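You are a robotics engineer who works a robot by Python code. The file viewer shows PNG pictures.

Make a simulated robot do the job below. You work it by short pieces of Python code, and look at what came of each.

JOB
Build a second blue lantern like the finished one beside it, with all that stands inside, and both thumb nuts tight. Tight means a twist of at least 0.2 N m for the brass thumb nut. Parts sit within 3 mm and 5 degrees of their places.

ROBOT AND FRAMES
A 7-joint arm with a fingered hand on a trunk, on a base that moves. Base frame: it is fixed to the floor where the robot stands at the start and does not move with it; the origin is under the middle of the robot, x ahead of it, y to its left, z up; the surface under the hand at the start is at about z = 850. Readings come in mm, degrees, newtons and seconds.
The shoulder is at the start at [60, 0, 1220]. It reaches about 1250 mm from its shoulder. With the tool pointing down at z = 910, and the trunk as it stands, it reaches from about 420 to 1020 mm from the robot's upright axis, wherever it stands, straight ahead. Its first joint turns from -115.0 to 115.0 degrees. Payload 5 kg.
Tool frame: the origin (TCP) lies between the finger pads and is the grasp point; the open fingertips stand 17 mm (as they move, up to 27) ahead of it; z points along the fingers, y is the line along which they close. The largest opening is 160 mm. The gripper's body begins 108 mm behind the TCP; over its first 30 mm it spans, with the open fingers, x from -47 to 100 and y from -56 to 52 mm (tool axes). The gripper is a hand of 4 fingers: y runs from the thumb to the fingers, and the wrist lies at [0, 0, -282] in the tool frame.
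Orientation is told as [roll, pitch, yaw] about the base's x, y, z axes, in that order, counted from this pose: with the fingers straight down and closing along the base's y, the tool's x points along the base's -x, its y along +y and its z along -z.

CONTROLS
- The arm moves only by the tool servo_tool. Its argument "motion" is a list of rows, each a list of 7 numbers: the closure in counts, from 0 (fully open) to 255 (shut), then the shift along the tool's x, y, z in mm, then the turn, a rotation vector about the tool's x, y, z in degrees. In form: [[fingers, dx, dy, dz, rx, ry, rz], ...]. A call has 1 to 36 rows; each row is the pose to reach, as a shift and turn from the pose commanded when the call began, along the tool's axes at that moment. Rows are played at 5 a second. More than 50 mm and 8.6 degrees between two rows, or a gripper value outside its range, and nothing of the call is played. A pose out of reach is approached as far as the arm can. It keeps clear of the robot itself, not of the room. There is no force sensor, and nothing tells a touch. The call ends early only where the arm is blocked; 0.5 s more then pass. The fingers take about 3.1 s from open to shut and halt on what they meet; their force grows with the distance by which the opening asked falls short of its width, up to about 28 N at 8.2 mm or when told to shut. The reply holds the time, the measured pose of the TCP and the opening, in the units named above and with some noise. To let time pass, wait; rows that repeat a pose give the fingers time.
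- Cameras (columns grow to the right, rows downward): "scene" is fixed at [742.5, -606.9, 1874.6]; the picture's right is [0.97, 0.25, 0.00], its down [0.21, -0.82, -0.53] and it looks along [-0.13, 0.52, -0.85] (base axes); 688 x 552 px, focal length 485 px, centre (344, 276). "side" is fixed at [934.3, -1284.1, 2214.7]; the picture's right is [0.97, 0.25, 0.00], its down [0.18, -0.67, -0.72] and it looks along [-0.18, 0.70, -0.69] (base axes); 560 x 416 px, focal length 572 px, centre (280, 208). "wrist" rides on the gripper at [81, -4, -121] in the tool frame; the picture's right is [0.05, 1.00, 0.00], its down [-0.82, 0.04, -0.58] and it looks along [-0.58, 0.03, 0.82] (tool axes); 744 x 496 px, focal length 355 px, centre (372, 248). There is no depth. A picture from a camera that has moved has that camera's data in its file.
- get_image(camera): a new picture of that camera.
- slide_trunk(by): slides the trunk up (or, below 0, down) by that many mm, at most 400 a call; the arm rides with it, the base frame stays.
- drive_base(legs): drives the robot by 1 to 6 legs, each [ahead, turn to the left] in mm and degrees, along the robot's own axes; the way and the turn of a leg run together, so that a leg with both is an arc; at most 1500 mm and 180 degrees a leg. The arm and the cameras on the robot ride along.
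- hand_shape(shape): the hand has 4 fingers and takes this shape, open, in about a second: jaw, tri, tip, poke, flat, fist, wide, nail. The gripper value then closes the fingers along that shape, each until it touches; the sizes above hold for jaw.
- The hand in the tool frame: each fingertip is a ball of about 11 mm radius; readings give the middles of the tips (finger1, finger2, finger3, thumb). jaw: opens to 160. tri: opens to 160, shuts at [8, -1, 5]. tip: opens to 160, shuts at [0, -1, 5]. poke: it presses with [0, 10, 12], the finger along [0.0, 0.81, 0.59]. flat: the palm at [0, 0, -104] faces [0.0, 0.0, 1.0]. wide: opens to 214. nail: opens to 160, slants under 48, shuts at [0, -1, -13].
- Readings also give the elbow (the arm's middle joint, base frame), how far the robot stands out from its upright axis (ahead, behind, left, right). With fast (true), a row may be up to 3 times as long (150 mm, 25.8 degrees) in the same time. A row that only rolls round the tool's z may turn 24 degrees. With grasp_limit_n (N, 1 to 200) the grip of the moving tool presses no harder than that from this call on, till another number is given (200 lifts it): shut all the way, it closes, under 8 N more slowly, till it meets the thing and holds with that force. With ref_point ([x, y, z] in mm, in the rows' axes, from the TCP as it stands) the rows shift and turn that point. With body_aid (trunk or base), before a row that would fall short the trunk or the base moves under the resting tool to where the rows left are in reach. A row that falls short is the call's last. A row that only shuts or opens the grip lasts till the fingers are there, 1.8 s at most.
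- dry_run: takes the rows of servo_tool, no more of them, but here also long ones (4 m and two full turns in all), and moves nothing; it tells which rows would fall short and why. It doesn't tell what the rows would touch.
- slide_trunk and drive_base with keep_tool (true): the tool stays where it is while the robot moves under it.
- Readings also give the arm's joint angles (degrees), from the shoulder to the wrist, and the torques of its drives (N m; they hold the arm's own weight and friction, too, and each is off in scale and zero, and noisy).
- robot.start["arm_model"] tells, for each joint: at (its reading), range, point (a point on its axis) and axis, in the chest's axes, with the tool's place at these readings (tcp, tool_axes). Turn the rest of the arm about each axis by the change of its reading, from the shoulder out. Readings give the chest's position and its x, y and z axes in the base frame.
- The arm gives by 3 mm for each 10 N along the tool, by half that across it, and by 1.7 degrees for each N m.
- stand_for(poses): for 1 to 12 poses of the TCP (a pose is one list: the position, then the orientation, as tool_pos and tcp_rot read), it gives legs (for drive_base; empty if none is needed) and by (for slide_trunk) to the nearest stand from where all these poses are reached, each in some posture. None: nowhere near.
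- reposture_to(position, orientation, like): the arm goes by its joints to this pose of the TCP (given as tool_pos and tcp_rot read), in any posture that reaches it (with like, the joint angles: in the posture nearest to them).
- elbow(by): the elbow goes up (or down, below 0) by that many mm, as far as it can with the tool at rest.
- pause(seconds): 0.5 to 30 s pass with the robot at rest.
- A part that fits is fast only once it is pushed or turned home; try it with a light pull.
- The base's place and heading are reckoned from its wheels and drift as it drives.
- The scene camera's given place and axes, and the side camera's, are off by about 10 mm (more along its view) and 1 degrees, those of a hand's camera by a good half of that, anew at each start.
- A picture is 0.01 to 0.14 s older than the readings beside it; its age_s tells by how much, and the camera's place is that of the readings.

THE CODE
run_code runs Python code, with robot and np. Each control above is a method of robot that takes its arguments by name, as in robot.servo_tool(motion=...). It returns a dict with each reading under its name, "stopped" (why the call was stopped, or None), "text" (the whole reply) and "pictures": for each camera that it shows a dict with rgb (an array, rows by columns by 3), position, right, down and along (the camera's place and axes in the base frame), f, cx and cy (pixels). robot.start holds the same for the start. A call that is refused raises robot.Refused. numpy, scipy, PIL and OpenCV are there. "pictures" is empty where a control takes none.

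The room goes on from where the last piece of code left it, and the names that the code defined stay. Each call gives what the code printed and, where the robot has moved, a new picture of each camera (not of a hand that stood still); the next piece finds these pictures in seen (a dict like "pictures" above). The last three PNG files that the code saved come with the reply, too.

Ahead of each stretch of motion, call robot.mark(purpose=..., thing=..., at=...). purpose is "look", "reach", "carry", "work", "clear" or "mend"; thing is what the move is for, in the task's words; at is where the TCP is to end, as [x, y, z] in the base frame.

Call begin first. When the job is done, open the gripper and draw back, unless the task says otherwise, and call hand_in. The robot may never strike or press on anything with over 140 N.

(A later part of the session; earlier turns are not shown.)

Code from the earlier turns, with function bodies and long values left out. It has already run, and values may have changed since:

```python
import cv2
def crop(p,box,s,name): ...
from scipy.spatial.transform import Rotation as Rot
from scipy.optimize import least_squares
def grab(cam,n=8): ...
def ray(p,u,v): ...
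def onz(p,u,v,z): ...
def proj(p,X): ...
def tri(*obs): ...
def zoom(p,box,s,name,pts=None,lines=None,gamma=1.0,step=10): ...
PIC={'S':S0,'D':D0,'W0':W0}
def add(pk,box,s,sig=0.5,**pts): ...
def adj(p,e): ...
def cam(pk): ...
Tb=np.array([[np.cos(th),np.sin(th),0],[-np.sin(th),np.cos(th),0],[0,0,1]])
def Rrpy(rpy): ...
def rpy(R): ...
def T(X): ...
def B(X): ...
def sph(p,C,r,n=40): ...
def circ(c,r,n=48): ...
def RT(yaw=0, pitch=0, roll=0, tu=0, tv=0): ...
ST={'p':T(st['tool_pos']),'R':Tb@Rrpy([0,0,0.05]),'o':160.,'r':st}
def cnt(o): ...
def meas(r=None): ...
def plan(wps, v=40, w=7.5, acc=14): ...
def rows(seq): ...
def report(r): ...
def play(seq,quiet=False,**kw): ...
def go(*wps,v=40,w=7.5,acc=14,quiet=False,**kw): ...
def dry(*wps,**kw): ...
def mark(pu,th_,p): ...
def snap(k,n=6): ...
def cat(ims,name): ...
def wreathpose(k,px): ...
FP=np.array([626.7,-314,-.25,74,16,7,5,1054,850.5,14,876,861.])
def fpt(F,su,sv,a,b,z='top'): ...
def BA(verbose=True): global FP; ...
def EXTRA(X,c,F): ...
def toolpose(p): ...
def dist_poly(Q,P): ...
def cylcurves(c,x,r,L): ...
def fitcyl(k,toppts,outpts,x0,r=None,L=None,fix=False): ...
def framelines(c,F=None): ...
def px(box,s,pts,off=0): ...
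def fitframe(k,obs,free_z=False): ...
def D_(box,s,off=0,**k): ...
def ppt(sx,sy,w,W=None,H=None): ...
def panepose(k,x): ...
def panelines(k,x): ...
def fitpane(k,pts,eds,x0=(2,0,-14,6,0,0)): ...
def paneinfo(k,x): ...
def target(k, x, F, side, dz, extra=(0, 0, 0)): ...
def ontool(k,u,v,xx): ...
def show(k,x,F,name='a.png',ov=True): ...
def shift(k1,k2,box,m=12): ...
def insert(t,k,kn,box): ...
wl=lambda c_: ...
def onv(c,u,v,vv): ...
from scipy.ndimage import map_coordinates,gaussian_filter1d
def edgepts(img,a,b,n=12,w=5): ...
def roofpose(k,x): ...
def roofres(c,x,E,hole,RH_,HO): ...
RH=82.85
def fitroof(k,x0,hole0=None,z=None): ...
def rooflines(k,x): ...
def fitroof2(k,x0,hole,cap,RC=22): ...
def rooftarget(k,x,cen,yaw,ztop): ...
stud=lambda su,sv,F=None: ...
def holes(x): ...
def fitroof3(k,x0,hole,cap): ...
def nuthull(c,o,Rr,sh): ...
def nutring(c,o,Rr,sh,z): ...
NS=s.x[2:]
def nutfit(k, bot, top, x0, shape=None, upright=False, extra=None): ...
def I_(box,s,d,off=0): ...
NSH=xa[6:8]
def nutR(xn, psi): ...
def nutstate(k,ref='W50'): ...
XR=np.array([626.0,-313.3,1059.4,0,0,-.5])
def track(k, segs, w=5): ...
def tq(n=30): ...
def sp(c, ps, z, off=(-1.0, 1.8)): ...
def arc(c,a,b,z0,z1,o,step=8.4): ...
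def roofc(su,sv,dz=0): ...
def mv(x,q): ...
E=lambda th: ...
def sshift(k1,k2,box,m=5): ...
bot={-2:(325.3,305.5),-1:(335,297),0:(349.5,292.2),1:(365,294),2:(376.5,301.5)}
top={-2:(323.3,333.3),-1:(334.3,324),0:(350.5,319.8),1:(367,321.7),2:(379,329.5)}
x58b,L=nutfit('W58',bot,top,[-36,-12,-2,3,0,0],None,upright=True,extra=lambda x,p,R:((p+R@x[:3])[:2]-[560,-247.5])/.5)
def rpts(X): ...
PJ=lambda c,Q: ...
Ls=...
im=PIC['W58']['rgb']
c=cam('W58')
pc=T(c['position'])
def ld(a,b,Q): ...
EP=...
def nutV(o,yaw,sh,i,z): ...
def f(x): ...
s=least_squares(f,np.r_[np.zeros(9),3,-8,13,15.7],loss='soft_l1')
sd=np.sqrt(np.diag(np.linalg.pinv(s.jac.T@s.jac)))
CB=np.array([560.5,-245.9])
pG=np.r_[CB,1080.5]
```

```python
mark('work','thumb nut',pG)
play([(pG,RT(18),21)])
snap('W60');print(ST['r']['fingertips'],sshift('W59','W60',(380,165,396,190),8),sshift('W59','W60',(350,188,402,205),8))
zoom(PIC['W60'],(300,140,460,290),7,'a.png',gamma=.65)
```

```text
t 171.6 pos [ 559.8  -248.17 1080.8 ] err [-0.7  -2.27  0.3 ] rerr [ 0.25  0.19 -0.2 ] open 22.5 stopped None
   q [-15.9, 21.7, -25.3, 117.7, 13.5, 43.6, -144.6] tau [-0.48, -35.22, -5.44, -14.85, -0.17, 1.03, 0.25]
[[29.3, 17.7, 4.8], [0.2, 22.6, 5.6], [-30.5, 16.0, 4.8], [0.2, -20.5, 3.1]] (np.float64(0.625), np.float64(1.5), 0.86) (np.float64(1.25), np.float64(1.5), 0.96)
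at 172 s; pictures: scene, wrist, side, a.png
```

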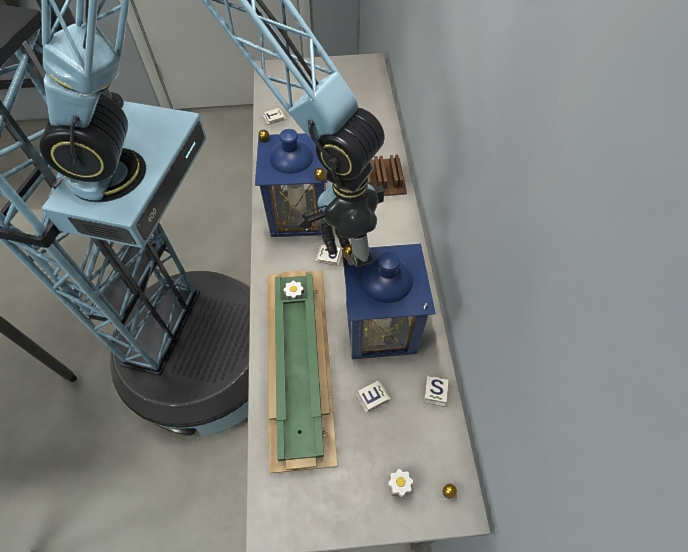

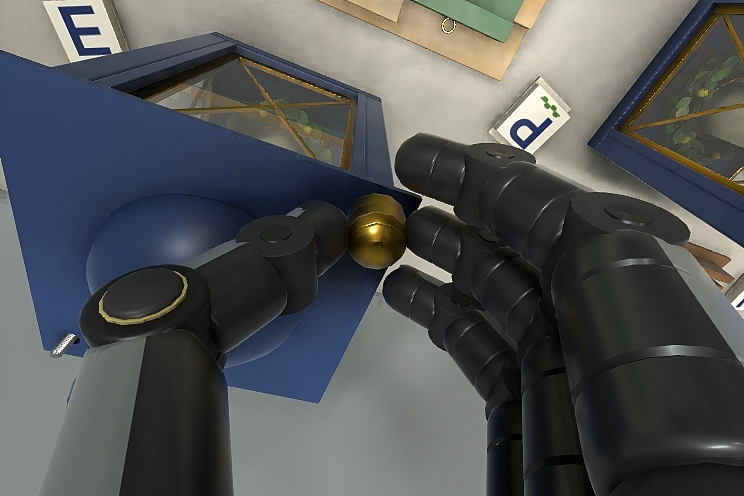

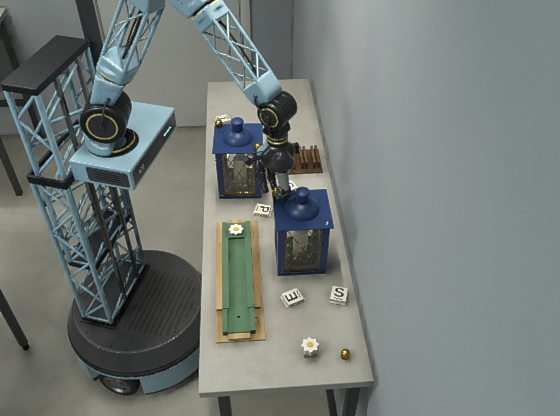

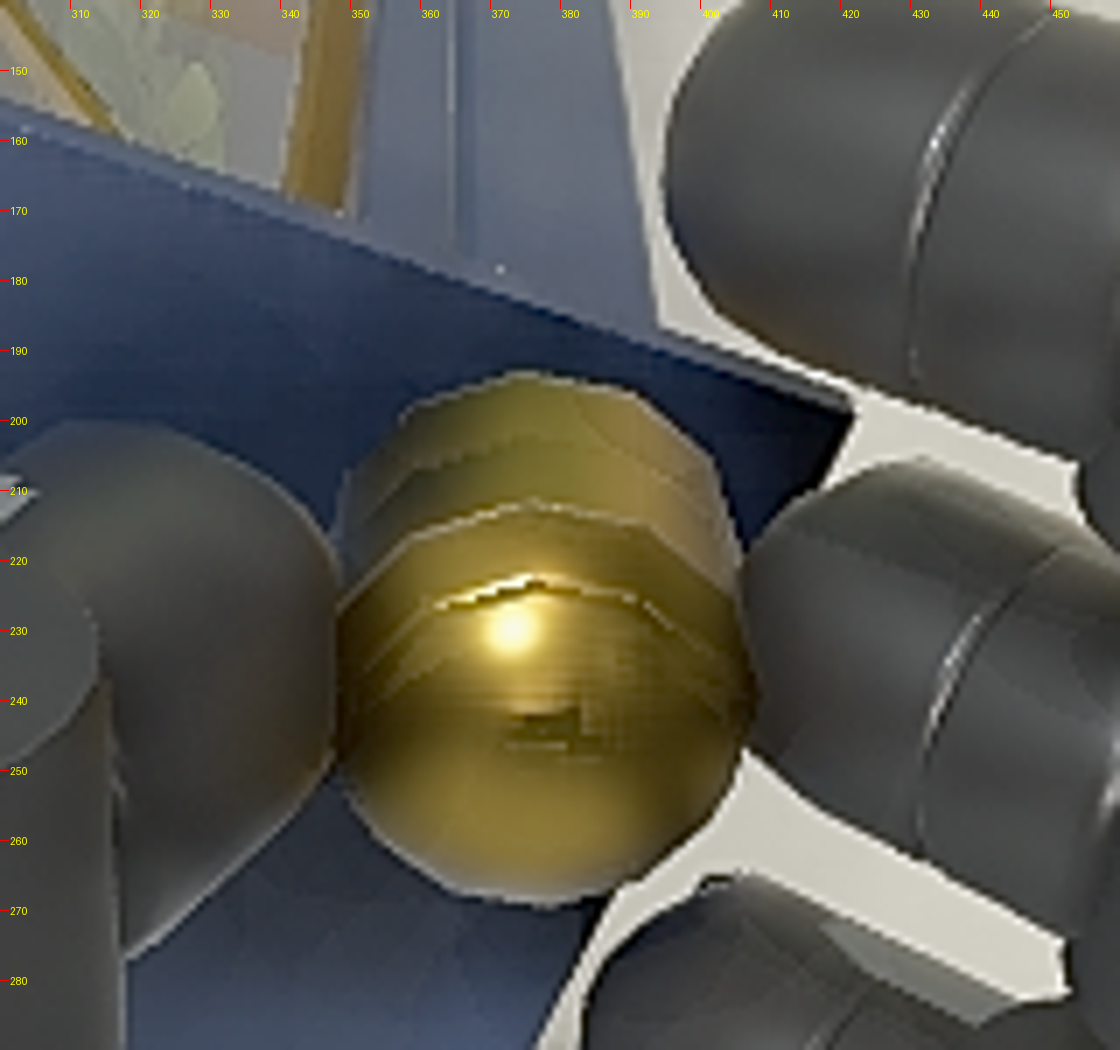

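```python
def roll(p,a,b,o,n=6):
    w=np.sin(np.pi*(np.arange(n)+.5)/n)**.6;t=np.cumsum(w)/w.sum();return [(np.array(p,float),RT(a+(b-a)*x),o) for x in t]
play(roll(pG,18,-55,21))
snap('W61');print(ST['r']['fingertips'])
zoom(PIC['W61'],(300,140,460,290),7,'a.png',gamma=.65)
```

```text
t 173.2 pos [ 560.78 -248.09 1081.  ] err [ 0.28 -2.19  0.5 ] rerr [0.08 0.06 0.  ] open 22.0 stopped None
   q [-29.5, 25.2, -42.1, 117.8, 23.6, 45.5, -80.7] tau [1.56, -34.46, -7.75, -15.77, -0.53, -0.03, 0.18]
[[29.9, 19.8, 6.0], [0.1, 22.0, 7.0], [-30.4, 19.8, 6.1], [-0.4, -23.3, 4.2]]
at 173 s; pictures: scene, wrist, side, a.png
```

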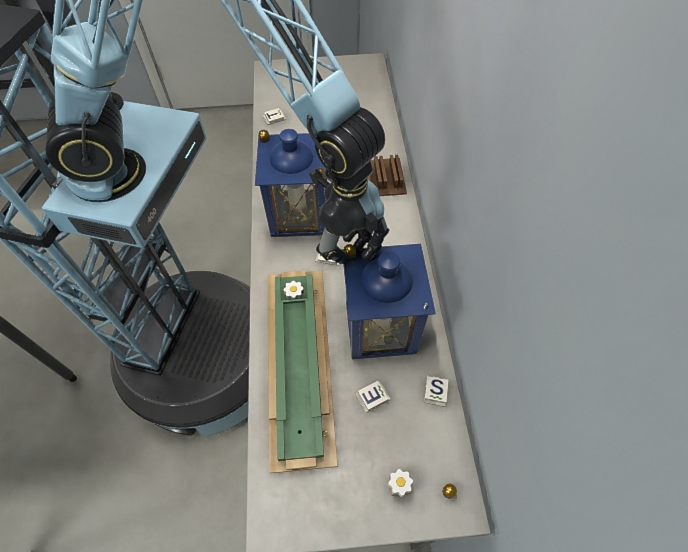

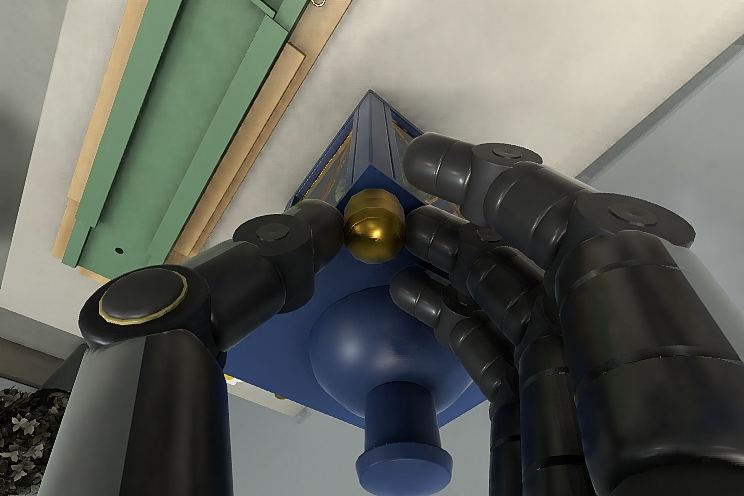

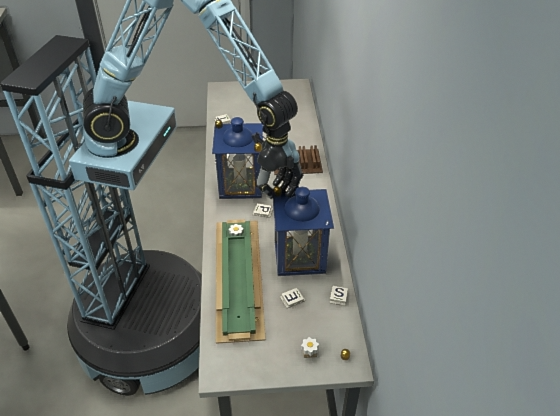

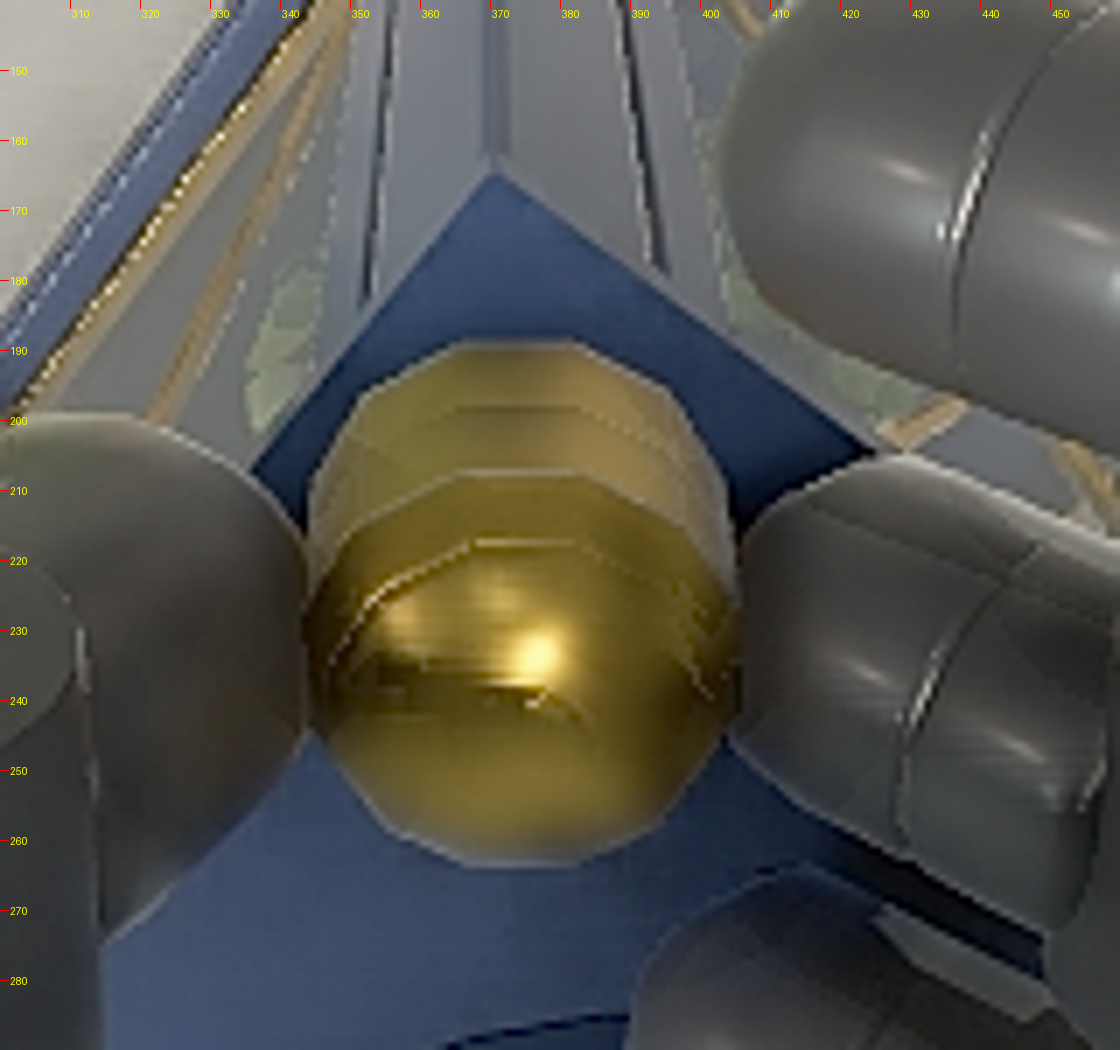

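```python
play([(pG,RT(-55),34)])
snap('W62');print(ST['r']['fingertips'],sshift('W61','W62',(355,155,388,178),8),sshift('W61','W62',(350,184,398,200),8))
zoom(PIC['W62'],(300,140,460,290),7,'a.png',gamma=.65)
```

```text
t 174.7 pos [ 560.94 -248.56 1081.  ] err [ 0.44 -2.66  0.5 ] rerr [0.  0.  0.1] open 33.5 stopped None
   q [-29.4, 25.2, -42.0, 117.7, 23.6, 45.5, -80.9] tau [0.94, -32.93, -8.53, -14.69, -0.11, 0.47, 0.23]
[[31.0, 26.5, 5.5], [-0.7, 28.0, 6.8], [-30.3, 27.4, 5.7], [0.4, -28.7, 4.6]] (np.float64(0.125), np.float64(-1.375), 0.981) (np.float64(0.125), np.float64(-1.375), 0.963)
at 175 s; pictures: scene, wrist, side, a.png
```

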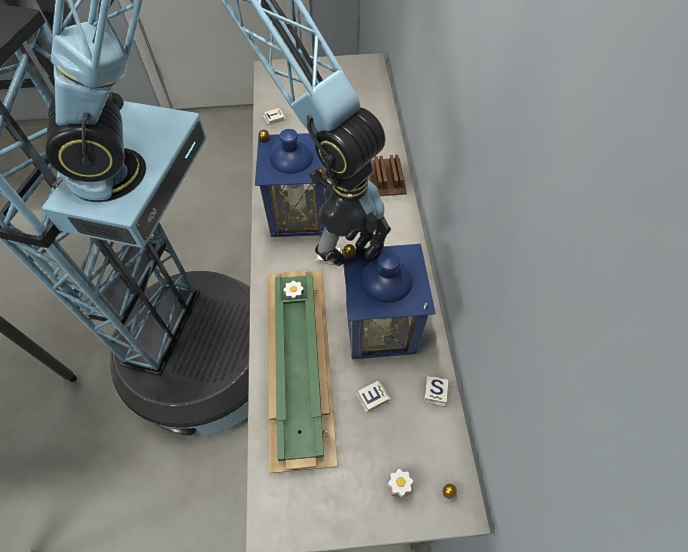

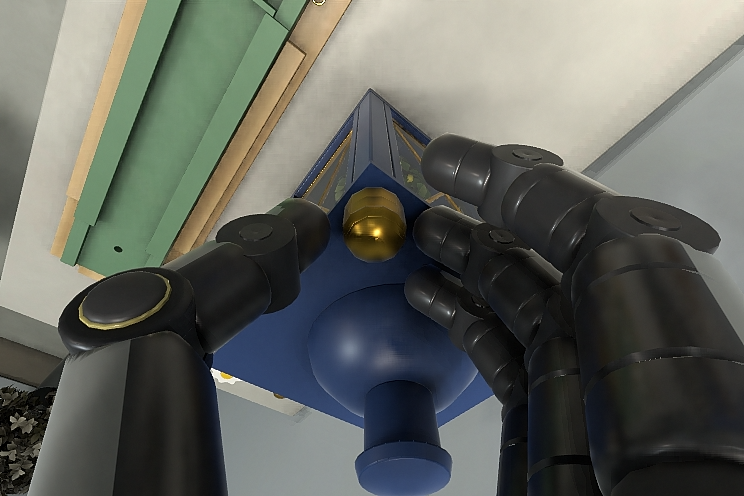

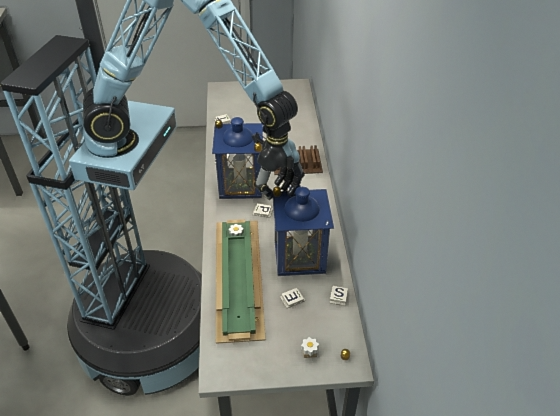

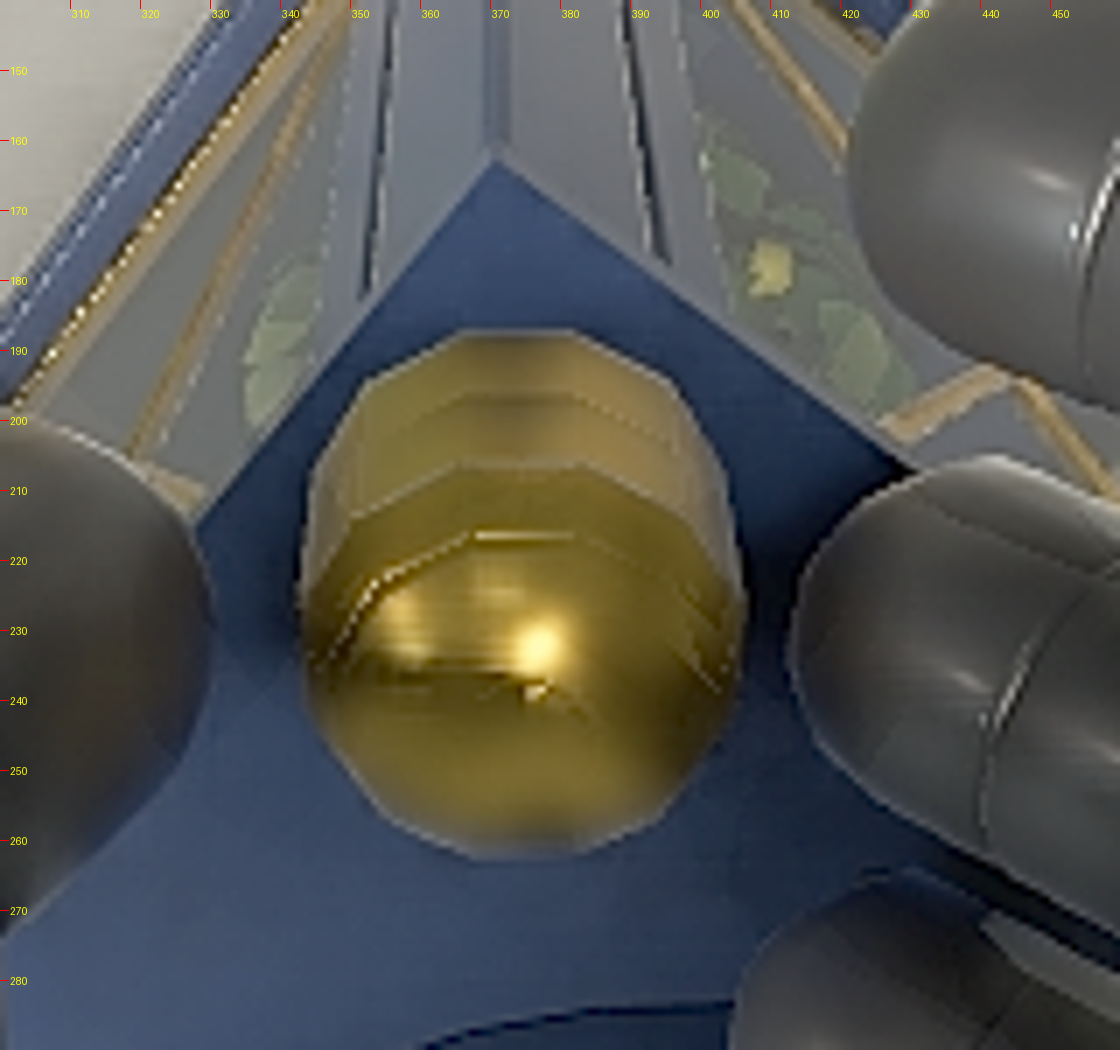

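```python
play(roll(pG,-55,18,34,5))
snap('W63');print(ST['r']['fingertips'],sshift('W59','W63',(380,165,425,190),8))
def gapfit(ks,x0=None,sh=(13.03,16.0),stud=(-1,1),show=None,fixxy=None):
    # nut pose relative to the roof, from one or more hand-camera pictures of the same nut state
    su,sv=stud;S=fpt(FP,su,sv,'m','m','stud')[:2];C=np.r_[FP[:2]+np.array([su,sv])*RH,1059.4]
    Ed=[(C+[-su*a,0,0],C+[-su*b,0,0]) for a,b in[(3,14)]]+[(C+[0,-sv*a,0],C+[0,-sv*b,0]) for a,b in[(3,22)]]
    return S,C,Ed
cat([zoom(PIC[k],(330,165,430,275),7,None,gamma=.65) for k in('W59','W63')],'a.png')
```

```text
t 176.1 pos [ 560.97 -248.15 1080.5 ] err [ 0.47 -2.25  0.  ] rerr [-0.28  0.22 -0.1 ] open 33.9 stopped None
   q [-15.6, 21.6, -24.7, 117.8, 12.7, 43.1, -143.8] tau [1.09, -34.98, -6.19, -15.33, -0.16, 0.39, 0.14]
[[31.0, 26.5, 5.5], [-0.7, 28.0, 6.8], [-30.3, 27.4, 5.7], [0.4, -30.1, 4.1]] (np.float64(1.125), np.float64(1.125), 0.987)
at 176 s; pictures: scene, wrist, side, a.png
```

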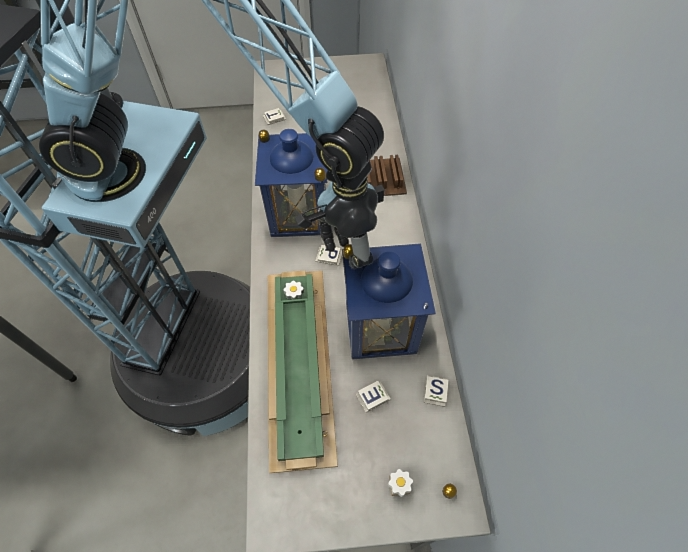

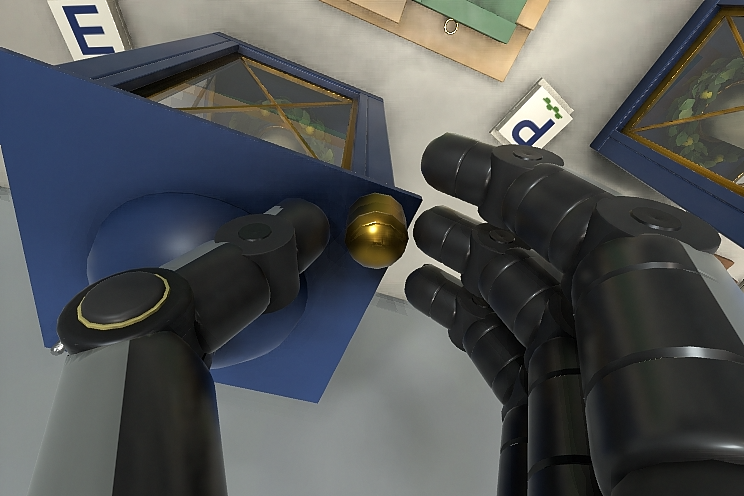

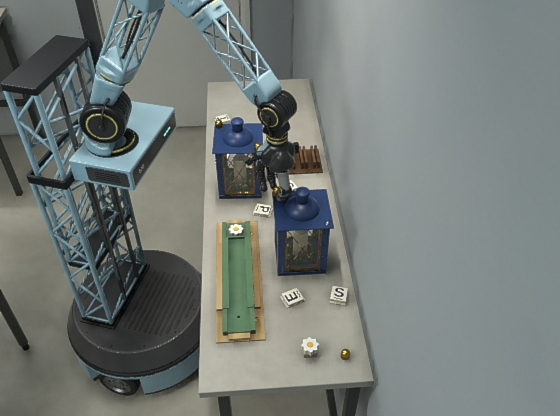

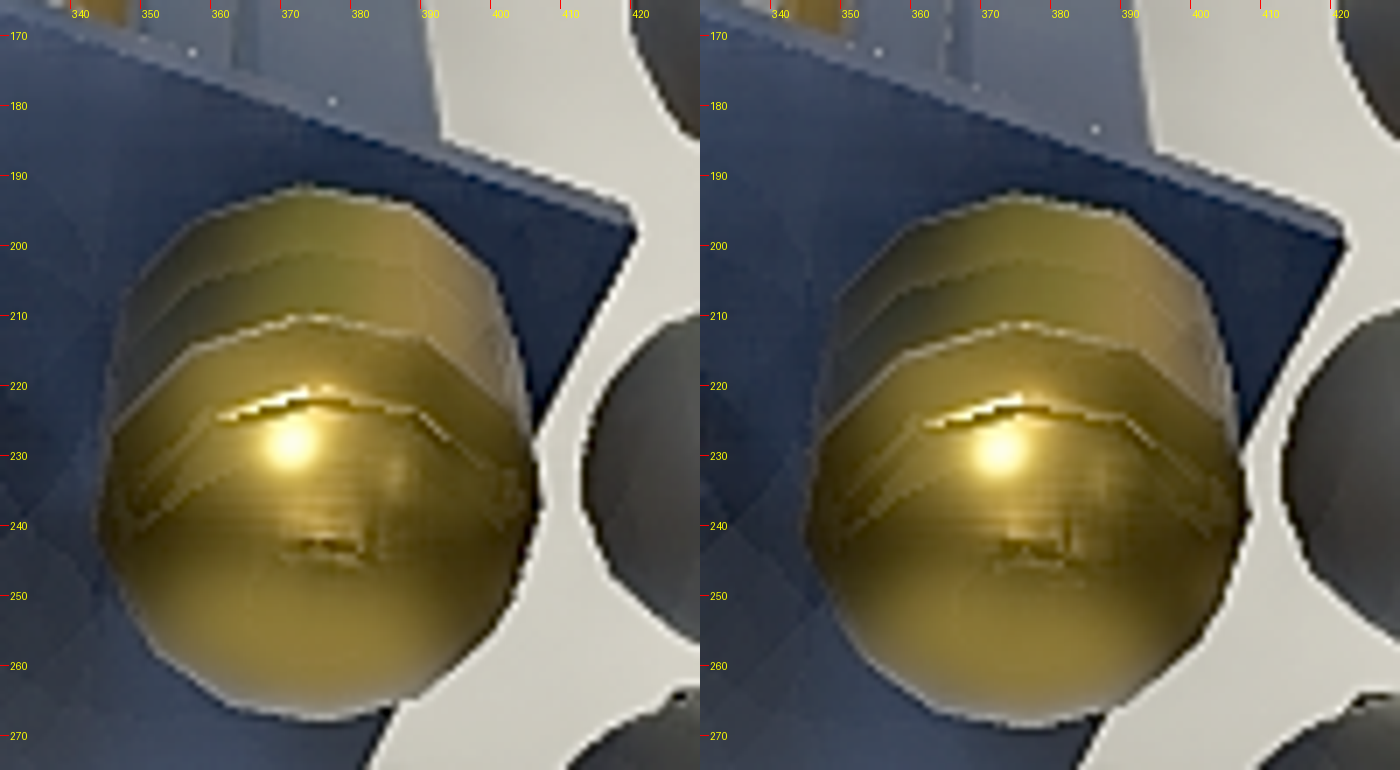

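```python
for b in[(380,170,412,192),(408,188,420,210),(395,188,424,200)]:print('roof',sshift('W59','W63',b))
for b in[(352,189,392,200),(352,206,400,226),(355,255,385,271),(350,215,400,250)]:print('nut',sshift('W59','W63',b))
def nV(o,yaw,sh,i,z):   # yaw: table angle of the camera-side flat (0 = facing -u)
    a=np.radians(-yaw-15+30*i);return o+np.array([-sh[0]*np.cos(a),sh[0]*np.sin(a),z*sh[1]])
def nutedges(k,o,yaw,sh,d,w=2.0):
    c=cam(k);pc=T(c['position'])-d;E=[]
    for i in range(12):
        a,b=nV(o,yaw,sh,i,0),nV(o,yaw,sh,i+1,0);n=(a+b)/2-o;v=pc-o;cs=n[:2]@v[:2]/np.linalg.norm(n[:2])/np.linalg.norm(v[:2])
        if cs>.55:
            A,B_=PJ(c,[a+(b-a)*.25+d,a+(b-a)*.75+d]);E.append((i,edgepts(PIC[k]['rgb'],A,B_,3,w)))
    return E
def cornerfit(k,corner,d=None):
    # image shift of the roof corner: returns camera-frame offset d (model + d lies on the picture)
    su,sv=corner;c=cam(k);C=np.r_[FP[:2]+np.array([su,sv])*RH,1059.4];return C
cat([zoom(PIC[k],(335,155,430,225),8,None,gamma=.6,step=5) for k in('W62','W63')],'a.png')
```

```text
roof (np.float64(1.75), np.float64(1.625), 0.987)
roof (np.float64(1.5), np.float64(1.625), 0.979)
roof (np.float64(1.375), np.float64(1.5), 0.98)
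nut (np.float64(1.0), np.float64(1.0), 0.977)
nut (np.float64(1.25), np.float64(1.125), 0.976)
nut (np.float64(1.25), np.float64(1.0), 0.989)
nut (np.float64(1.25), np.float64(1.0), 0.985)
at 176 s; pictures: a.png
```

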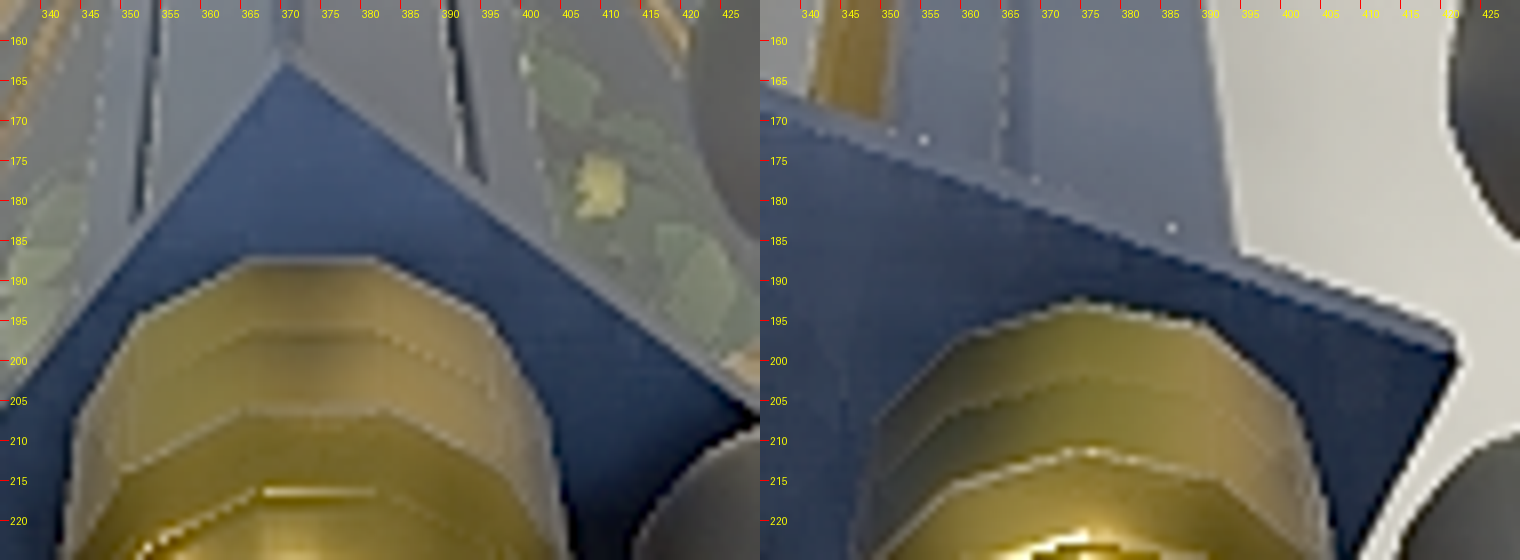

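```python
C0=np.r_[FP[:2]+np.array([-1,1])*RH,1059.4]
ob={'W62':((370.3,162.8),{-1:(351.5,195),0:(364.5,187.3),1:(381,187.2),2:(395,194.2),3:(402.5,206.5),-2:(343.5,207)},2),'W63':((422.3,200),{-2:(349.3,207),-1:(359.5,197.2),0:(375,192.3),1:(390.7,195.5),2:(401.3,205.5)},0)}
def f(x):
    r=[]
    for j,(k,(cn,d,i0)) in enumerate(ob.items()):
        c=cam(k);dd=x[5+3*j:8+3*j];r+=list((PJ(c,C0+dd)-cn)/.3)+list(dd/1.5)
        for i,q in d.items():r+=list((PJ(c,nV(C0+x[:3],x[3],(x[4],16),i+i0,0)+dd)-q)/.4)
    return np.array(r)
s=least_squares(f,np.r_[16,-16,3,6,13,np.zeros(6)]);print(s.x,'\n',np.sqrt(np.diag(np.linalg.pinv(s.jac.T@s.jac))),np.abs(s.fun).max())
```

```text
[ 14.01 -16.29   3.99   7.96  12.96   1.6    0.48   1.73   2.84   0.93   0.02] 
 [0.2  0.17 0.37 0.33 0.11 0.31 0.37 1.12 0.49 0.38 1.09] 1.8917593814895808
at 176 s; pictures: none, as the robot has not moved
```

```python
def roll2(p1,a,b,o,n=5,end=8.0):
    # pure rolls, the last short row also takes the small shift to p1
    p0=ST['p'].copy();sg=np.sign(b-a);w=np.r_[.6,np.ones(n-2)];t=np.cumsum(w)/w.sum()
    return [(p0,RT(a+(b-sg*end-a)*x),o) for x in t]+[(np.array(p1,float),RT(b),o)]
def lantern(ref='S58',box=(410,238,426,252)):
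    PIC['Sx']=grab('scene',3);return np.array(sshift(ref,'Sx',box,6)[:2],float)
def nuth(ref,k,rb=(395,188,424,200),nb=(355,250,385,271)):
    a=sshift(ref,k,rb,9);b=sshift(ref,k,nb,12);return round((b[1]-a[1])/1.3,2),a,b
KN=[64];CB=np.array([560.3,-244.9])
def cycle(c,a,b,z1,o=21,oo=34,sref='S58',sbox=(410,238,426,252),back=True):
    p=ST['p'].copy()
    r=play([(p,RT(a),o)]+roll2(p,a,b,o,6),quiet=True);k='W%d'%KN[0];snap(k+'a',3);print(k,'turned: tau7',r['joint torques'][6],'rerr',round(Rot.from_matrix(meas()[1]@ST['R'].T).as_rotvec(degrees=True)[2],2),r['fingertips'][1],r['fingertips'][3],'lantern',lantern(sref,sbox))
    r=play([(p,RT(b),oo)],quiet=True);sh=lantern(sref,sbox);snap(k+'b',3);print('   released',r['fingertips'][1],r['fingertips'][3],'lantern',sh)
    if r['fingertips'][3][1]>-26.5 or np.abs(sh).max()>1.2: raise RuntimeError('check')
    KN[0]+=1
    if back:
        play(roll2(np.r_[c,z1],b,a,oo),quiet=True);snap(k);return k
ks=[]
for z in(1080.2,1079.9,1079.6):
    k=cycle(CB,18,-58,z);ks.append(k);print('   height',nuth('W63',k))
cat([zoom(PIC[k],(335,175,425,275),5,None,gamma=.65) for k in ks],'a.png')
cat([zoom(PIC[k+'a'],(335,155,425,275),5,None,gamma=.65) for k in ks],'b.png')
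```

```text
W64 turned: tau7 0.23 rerr -0.2 [0.4, 22.0, 5.9] [-0.1, -23.2, 3.3] lantern [0. 0.]
   released [0.4, 27.3, 6.4] [-0.5, -28.5, 3.7] lantern [0. 0.]
   height (np.float64(-0.1), (np.float64(-3.375), np.float64(0.125), 0.989), (np.float64(-3.75), np.float64(0.0), 0.969))
W65 turned: tau7 0.08 rerr -0.1 [-0.3, 23.0, 6.1] [0.5, -23.0, 4.7] lantern [0. 0.]
   released [-0.2, 28.1, 6.1] [-0.6, -30.4, 5.0] lantern [0. 0.]
   height (np.float64(0.1), (np.float64(-2.75), np.float64(-1.0), 0.993), (np.float64(-3.0), np.float64(-0.875), 0.975))
W66 turned: tau7 0.05 rerr -0.2 [0.1, 21.3, 5.7] [-0.6, -23.8, 3.4] lantern [0. 0.]
   released [-0.1, 27.3, 5.9] [-0.6, -30.0, 3.3] lantern [0. 0.]
   height (np.float64(0.0), (np.float64(-3.125), np.float64(-0.875), 0.985), (np.float64(-3.125), np.float64(-0.875), 0.98))
at 191 s; pictures: scene, wrist, side, a.png, b.png
```

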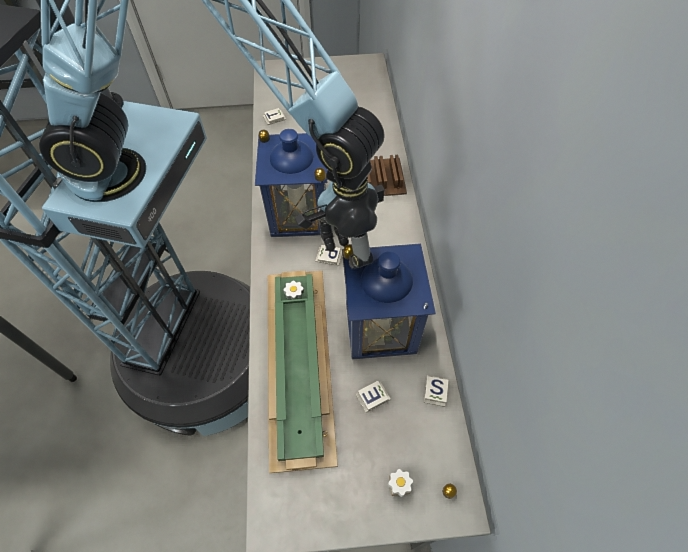

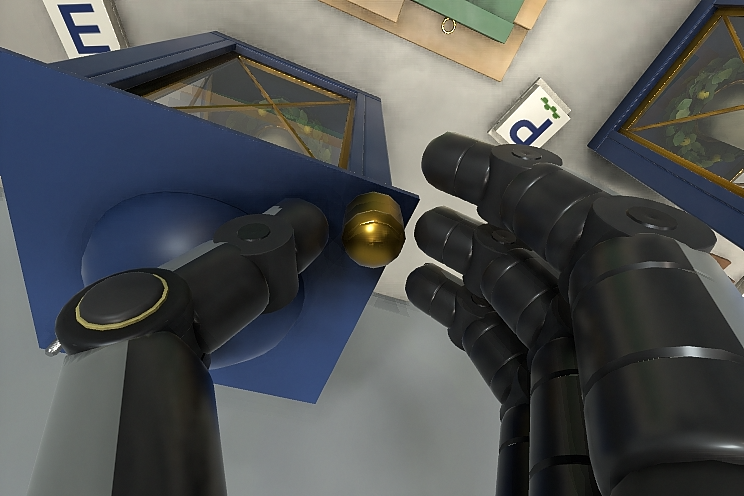

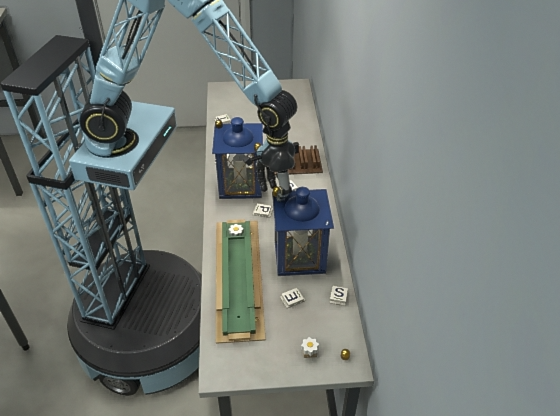

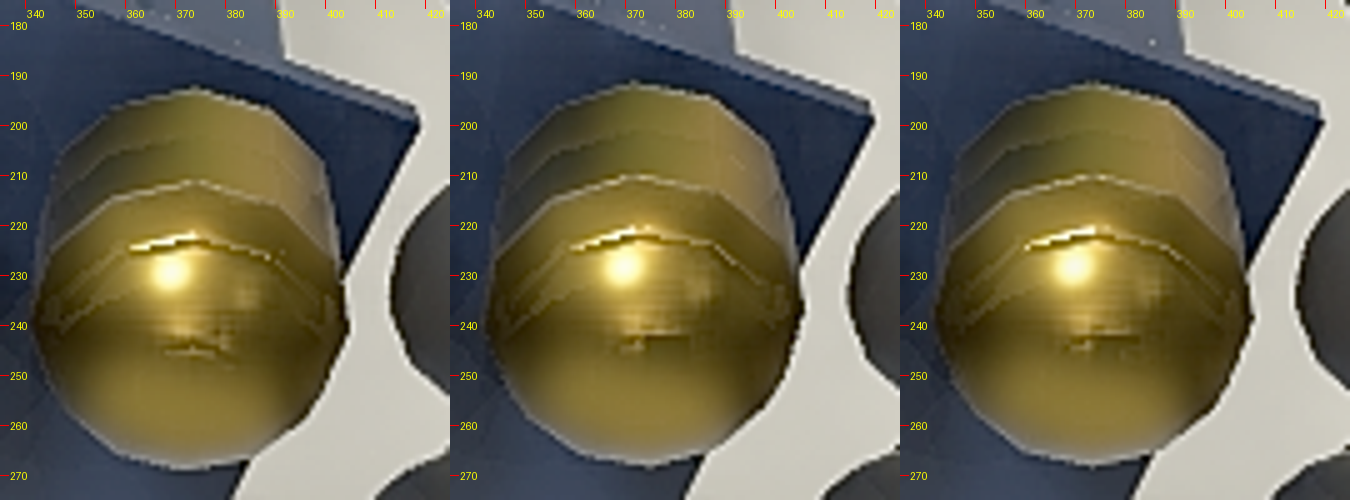

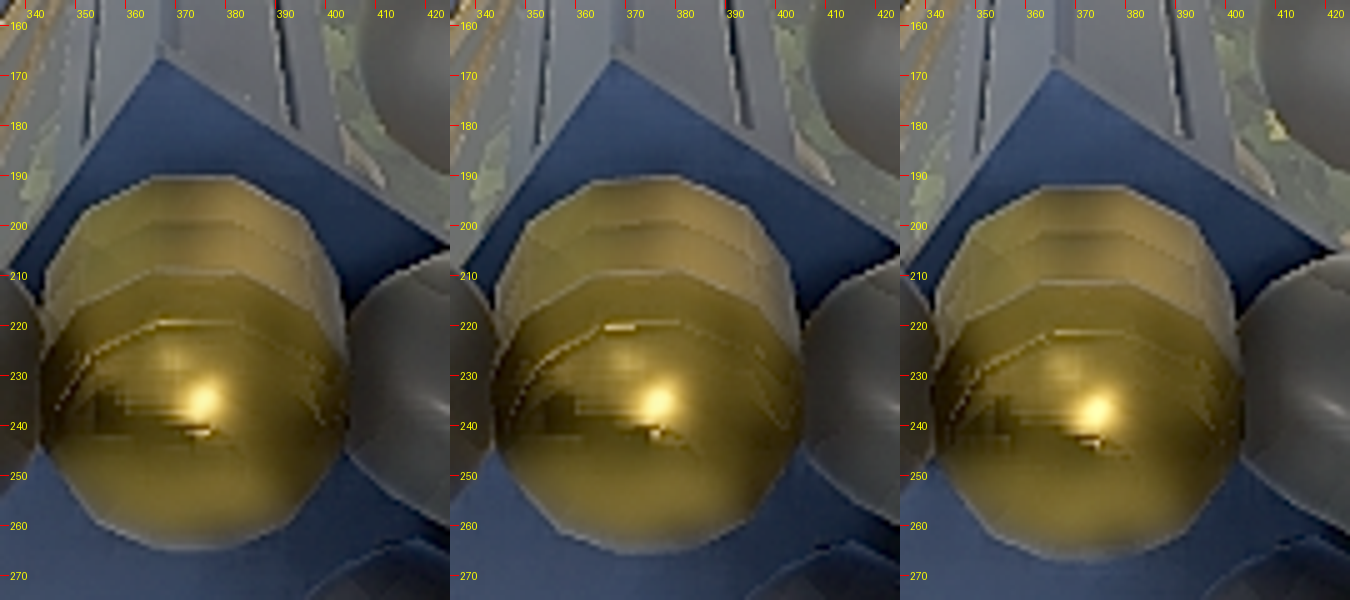

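```python
p=ST['p'].copy();pd=p-[0,0,2.6]
s=[(p,RT(18),19.5),(pd,RT(15),19.5),(pd,RT(9),19.5)]+[(pd,RT(a),19.5) for a in(-2,-14,-26,-38,-50,-58)]
play(s);snap('W67a');print(ST['r']['fingertips'],lantern())
pu=p+[0,0,2.0];play([(p,RT(-58),19.5),(pu,RT(-58),19.5),(pu,RT(-58),19.5)]);snap('W67p');print(ST['r']['fingertips'],lantern())
for k in('W65a','W67a','W67p'):print(k,nuth('W66a',k,(352,160,385,182),(355,252,385,270)))
cat([zoom(PIC[k],(335,155,425,275),5,None,gamma=.65) for k in('W66a','W67a','W67p')],'b.png')
```

```text
t 193.7 pos [ 560.74 -246.06 1078.9 ] err [ 0.44 -1.16  1.9 ] rerr [-0.12 -0.19 -0.2 ] open 20.2 stopped None
   q [-29.7, 25.3, -42.1, 118.1, 24.0, 45.0, -77.8] tau [1.45, -32.21, -7.39, -14.02, -0.18, 0.29, 0.15]
[[30.6, 15.6, 5.7], [0.1, 21.8, 5.3], [-30.1, 17.2, 6.6], [0.0, -24.2, 4.4]] [0.   0.12]
t 194.6 pos [ 559.4  -246.87 1080.4 ] err [-0.9  -1.97 -1.2 ] rerr [-0.17 -0.11 -0.1 ] open 19.5 stopped None
   q [-29.8, 25.0, -42.3, 118.1, 23.5, 45.2, -77.6] tau [0.95, -33.33, -8.25, -15.2, -0.48, 0.28, 0.14]
[[30.6, 15.6, 5.7], [-0.4, 22.5, 7.0], [-30.1, 17.2, 6.6], [0.1, -22.6, 4.0]] [0.   0.12]
W65a (np.float64(0.19), (np.float64(2.0), np.float64(-2.0), 0.974), (np.float64(2.125), np.float64(-1.75), 0.963))
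W67a (np.float64(0.67), (np.float64(-0.125), np.float64(0.125), 0.965), (np.float64(0.375), np.float64(1.0), 0.966))
W67p (np.float64(-0.58), (np.float64(2.0), np.float64(-1.375), 0.971), (np.float64(3.375), np.float64(-2.125), 0.956))
at 195 s; pictures: scene, wrist, side, b.png
```

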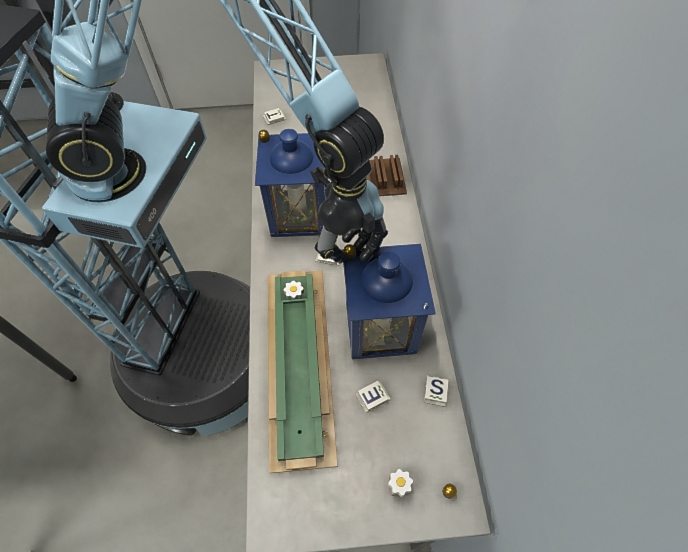

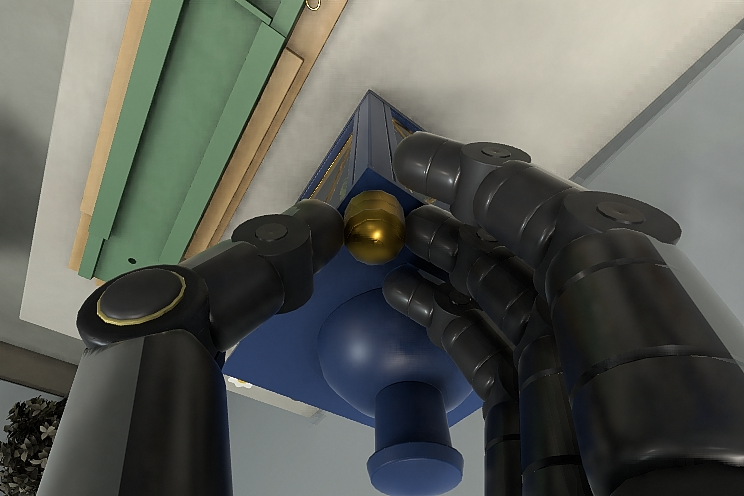

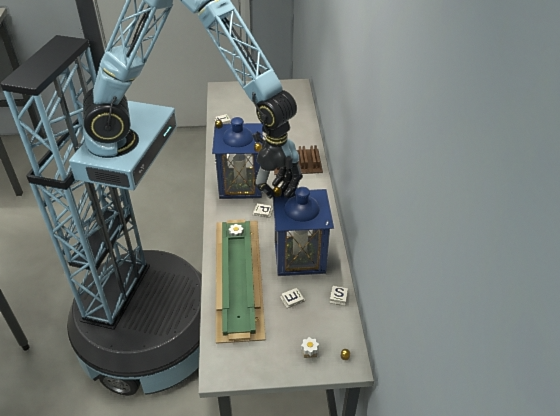

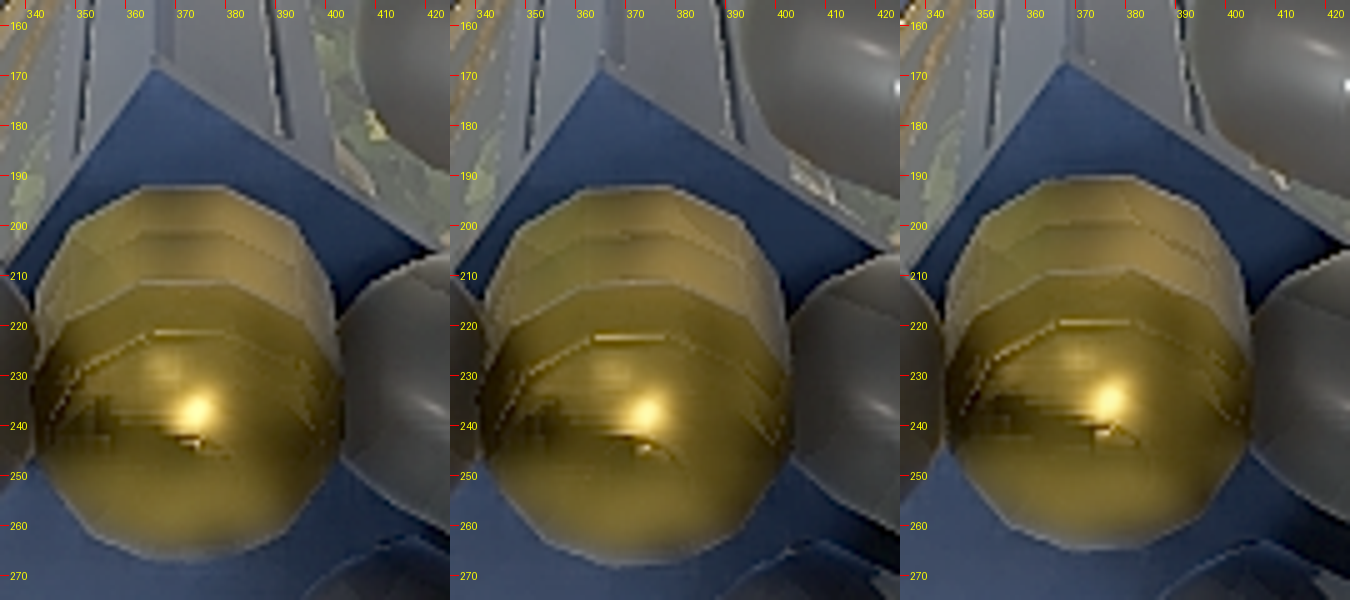

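```python
def nutrel(k,corner=(-1,1),rel=(14.0,-16.3),z0=3.5,segs=None,show=False,d0=(1.8,.6,0),yaw=None):
    # lays roof corner and nut base outline on the picture; nut height for a fixed nut-to-roof offset
    su,sv=corner;c=cam(k);im=PIC[k]['rgb'];C=np.r_[FP[:2]+np.array([su,sv])*RH,1059.4];pc=T(c['position']);ray=(C-pc)/np.linalg.norm(C-pc)
    g=cv2.GaussianBlur(im.astype(np.float32),(0,0),.8);yb=g[...,0]-g[...,2];gm=np.hypot(cv2.Sobel(yb,cv2.CV_32F,1,0),cv2.Sobel(yb,cv2.CV_32F,0,1))
    e1=np.cross(ray,[0,0,1]);e1/=np.linalg.norm(e1);e2=np.cross(ray,e1);o=C+np.r_[rel,z0];d0=np.array(d0,float)
    def faces(yaw):
        v=(pc-o)[:2];v/=np.linalg.norm(v);return [i for i in range(12) if ((nV(o,yaw,(1,0),i,0)+nV(o,yaw,(1,0),i+1,0))/2-o)[:2]@v>.5]
    best=(-1,)
    for y in(np.arange(0,30,3.) if yaw is None else[yaw]):
        Q=np.array([nV(o,y,(13,16),i,0)*(1-t)+t*nV(o,y,(13,16),i+1,0) for i in faces(y) for t in np.linspace(0,1,6)]);P=PJ(c,Q+d0)
        for du in np.arange(-9,9.1,.5):
            for dv in np.arange(-9,9.1,.5):
                sc=map_coordinates(gm,(P+[du,dv]-.5)[:,::-1].T,order=1).mean()
                if sc>best[0]:best=(sc,y,du,dv)
    J=np.array([PJ(c,o+e)-PJ(c,o) for e in(e1,e2)]).T;a=np.linalg.solve(J,best[2:]);x=np.r_[a,best[1],0,0]
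    segs=segs or [((0,3),(0,30)),((2,0),(10,0))]
    for it in range(3):
        D=lambda x:d0+x[0]*e1+x[1]*e2
        ON=lambda x:o+D(x)+x[4]*e1+[0,0,x[3]]
        En=[(i,edgepts(yb,*PJ(c,[nV(ON(x),x[2],(13,16),i,0)*(1-t)+t*nV(ON(x),x[2],(13,16),i+1,0) for t in(.25,.75)]),4,1.5)) for i in faces(x[2])]
        SS=[[C+[-su*a,-sv*b,0] for a,b in s_] for s_ in segs];Er=[edgepts(im,*PJ(c,np.array(s_)+D(x)),8,1.8) for s_ in SS]
        def f(x):
            r=[]
            for i,Q in En:r+=ld(*PJ(c,[nV(ON(x),x[2],(13,16),j,0) for j in(i,i+1)]),Q)
            for s_,Q in zip(SS,Er):r+=ld(*PJ(c,np.array(s_)+D(x)),Q)
            return np.array(r)/.2
        s=least_squares(f,x,loss='soft_l1');x=s.x
    print(k,'gap %.2f side %.2f yaw %.1f res %.2f'%(z0+x[3],x[4],x[2]%30,np.median(np.abs(s.fun))*.2))
    if show:return np.vstack([q for i,q in En]+Er)
    return z0+x[3],x[2]%30
SD_=[((0,3),(0,16)),((3,0),(18,0))]
for k in['W59','W63','W64','W65','W66']:nutrel(k)
for k in['W56','W61','W62','W64a','W64b','W65a','W65b','W66a','W66b','W67a','W67p']:nutrel(k,segs=SD_)
cat([zoom(PIC[k],(335,155,430,225),8,None,gamma=.6,step=5,pts=nutrel(k,segs=sg,show=True)) for k,sg in(('W66b',SD_),('W66',None))],'a.png')
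```

```text
W59 gap 4.63 side 0.27 yaw 21.2 res 0.08
W63 gap 4.86 side 0.14 yaw 7.1 res 0.06
W64 gap 4.62 side 0.24 yaw 1.8 res 0.04
W65 gap 4.44 side 0.23 yaw 8.6 res 0.03
W66 gap 4.54 side 0.11 yaw 4.4 res 0.03
W56 gap 5.48 side 0.96 yaw 9.3 res 0.07
W61 gap 4.91 side -0.26 yaw 7.6 res 0.03
W62 gap 5.08 side -0.33 yaw 7.3 res 0.03
W64a gap 4.64 side -0.32 yaw 3.2 res 0.02
W64b gap 4.63 side -0.33 yaw 2.1 res 0.02
W65a gap 4.67 side -0.29 yaw 8.4 res 0.04
W65b gap 4.74 side -0.31 yaw 6.8 res 0.03
W66a gap 4.48 side -0.26 yaw 5.1 res 0.08
W66b gap 4.39 side -0.34 yaw 5.0 res 0.02
W67a gap 3.78 side -0.38 yaw 5.9 res 0.06
W67p gap 3.92 side -0.41 yaw 6.7 res 0.03
W66b gap 4.39 side -0.34 yaw 5.0 res 0.02
W66 gap 4.54 side 0.11 yaw 4.4 res 0.03
at 195 s; pictures: a.png
```

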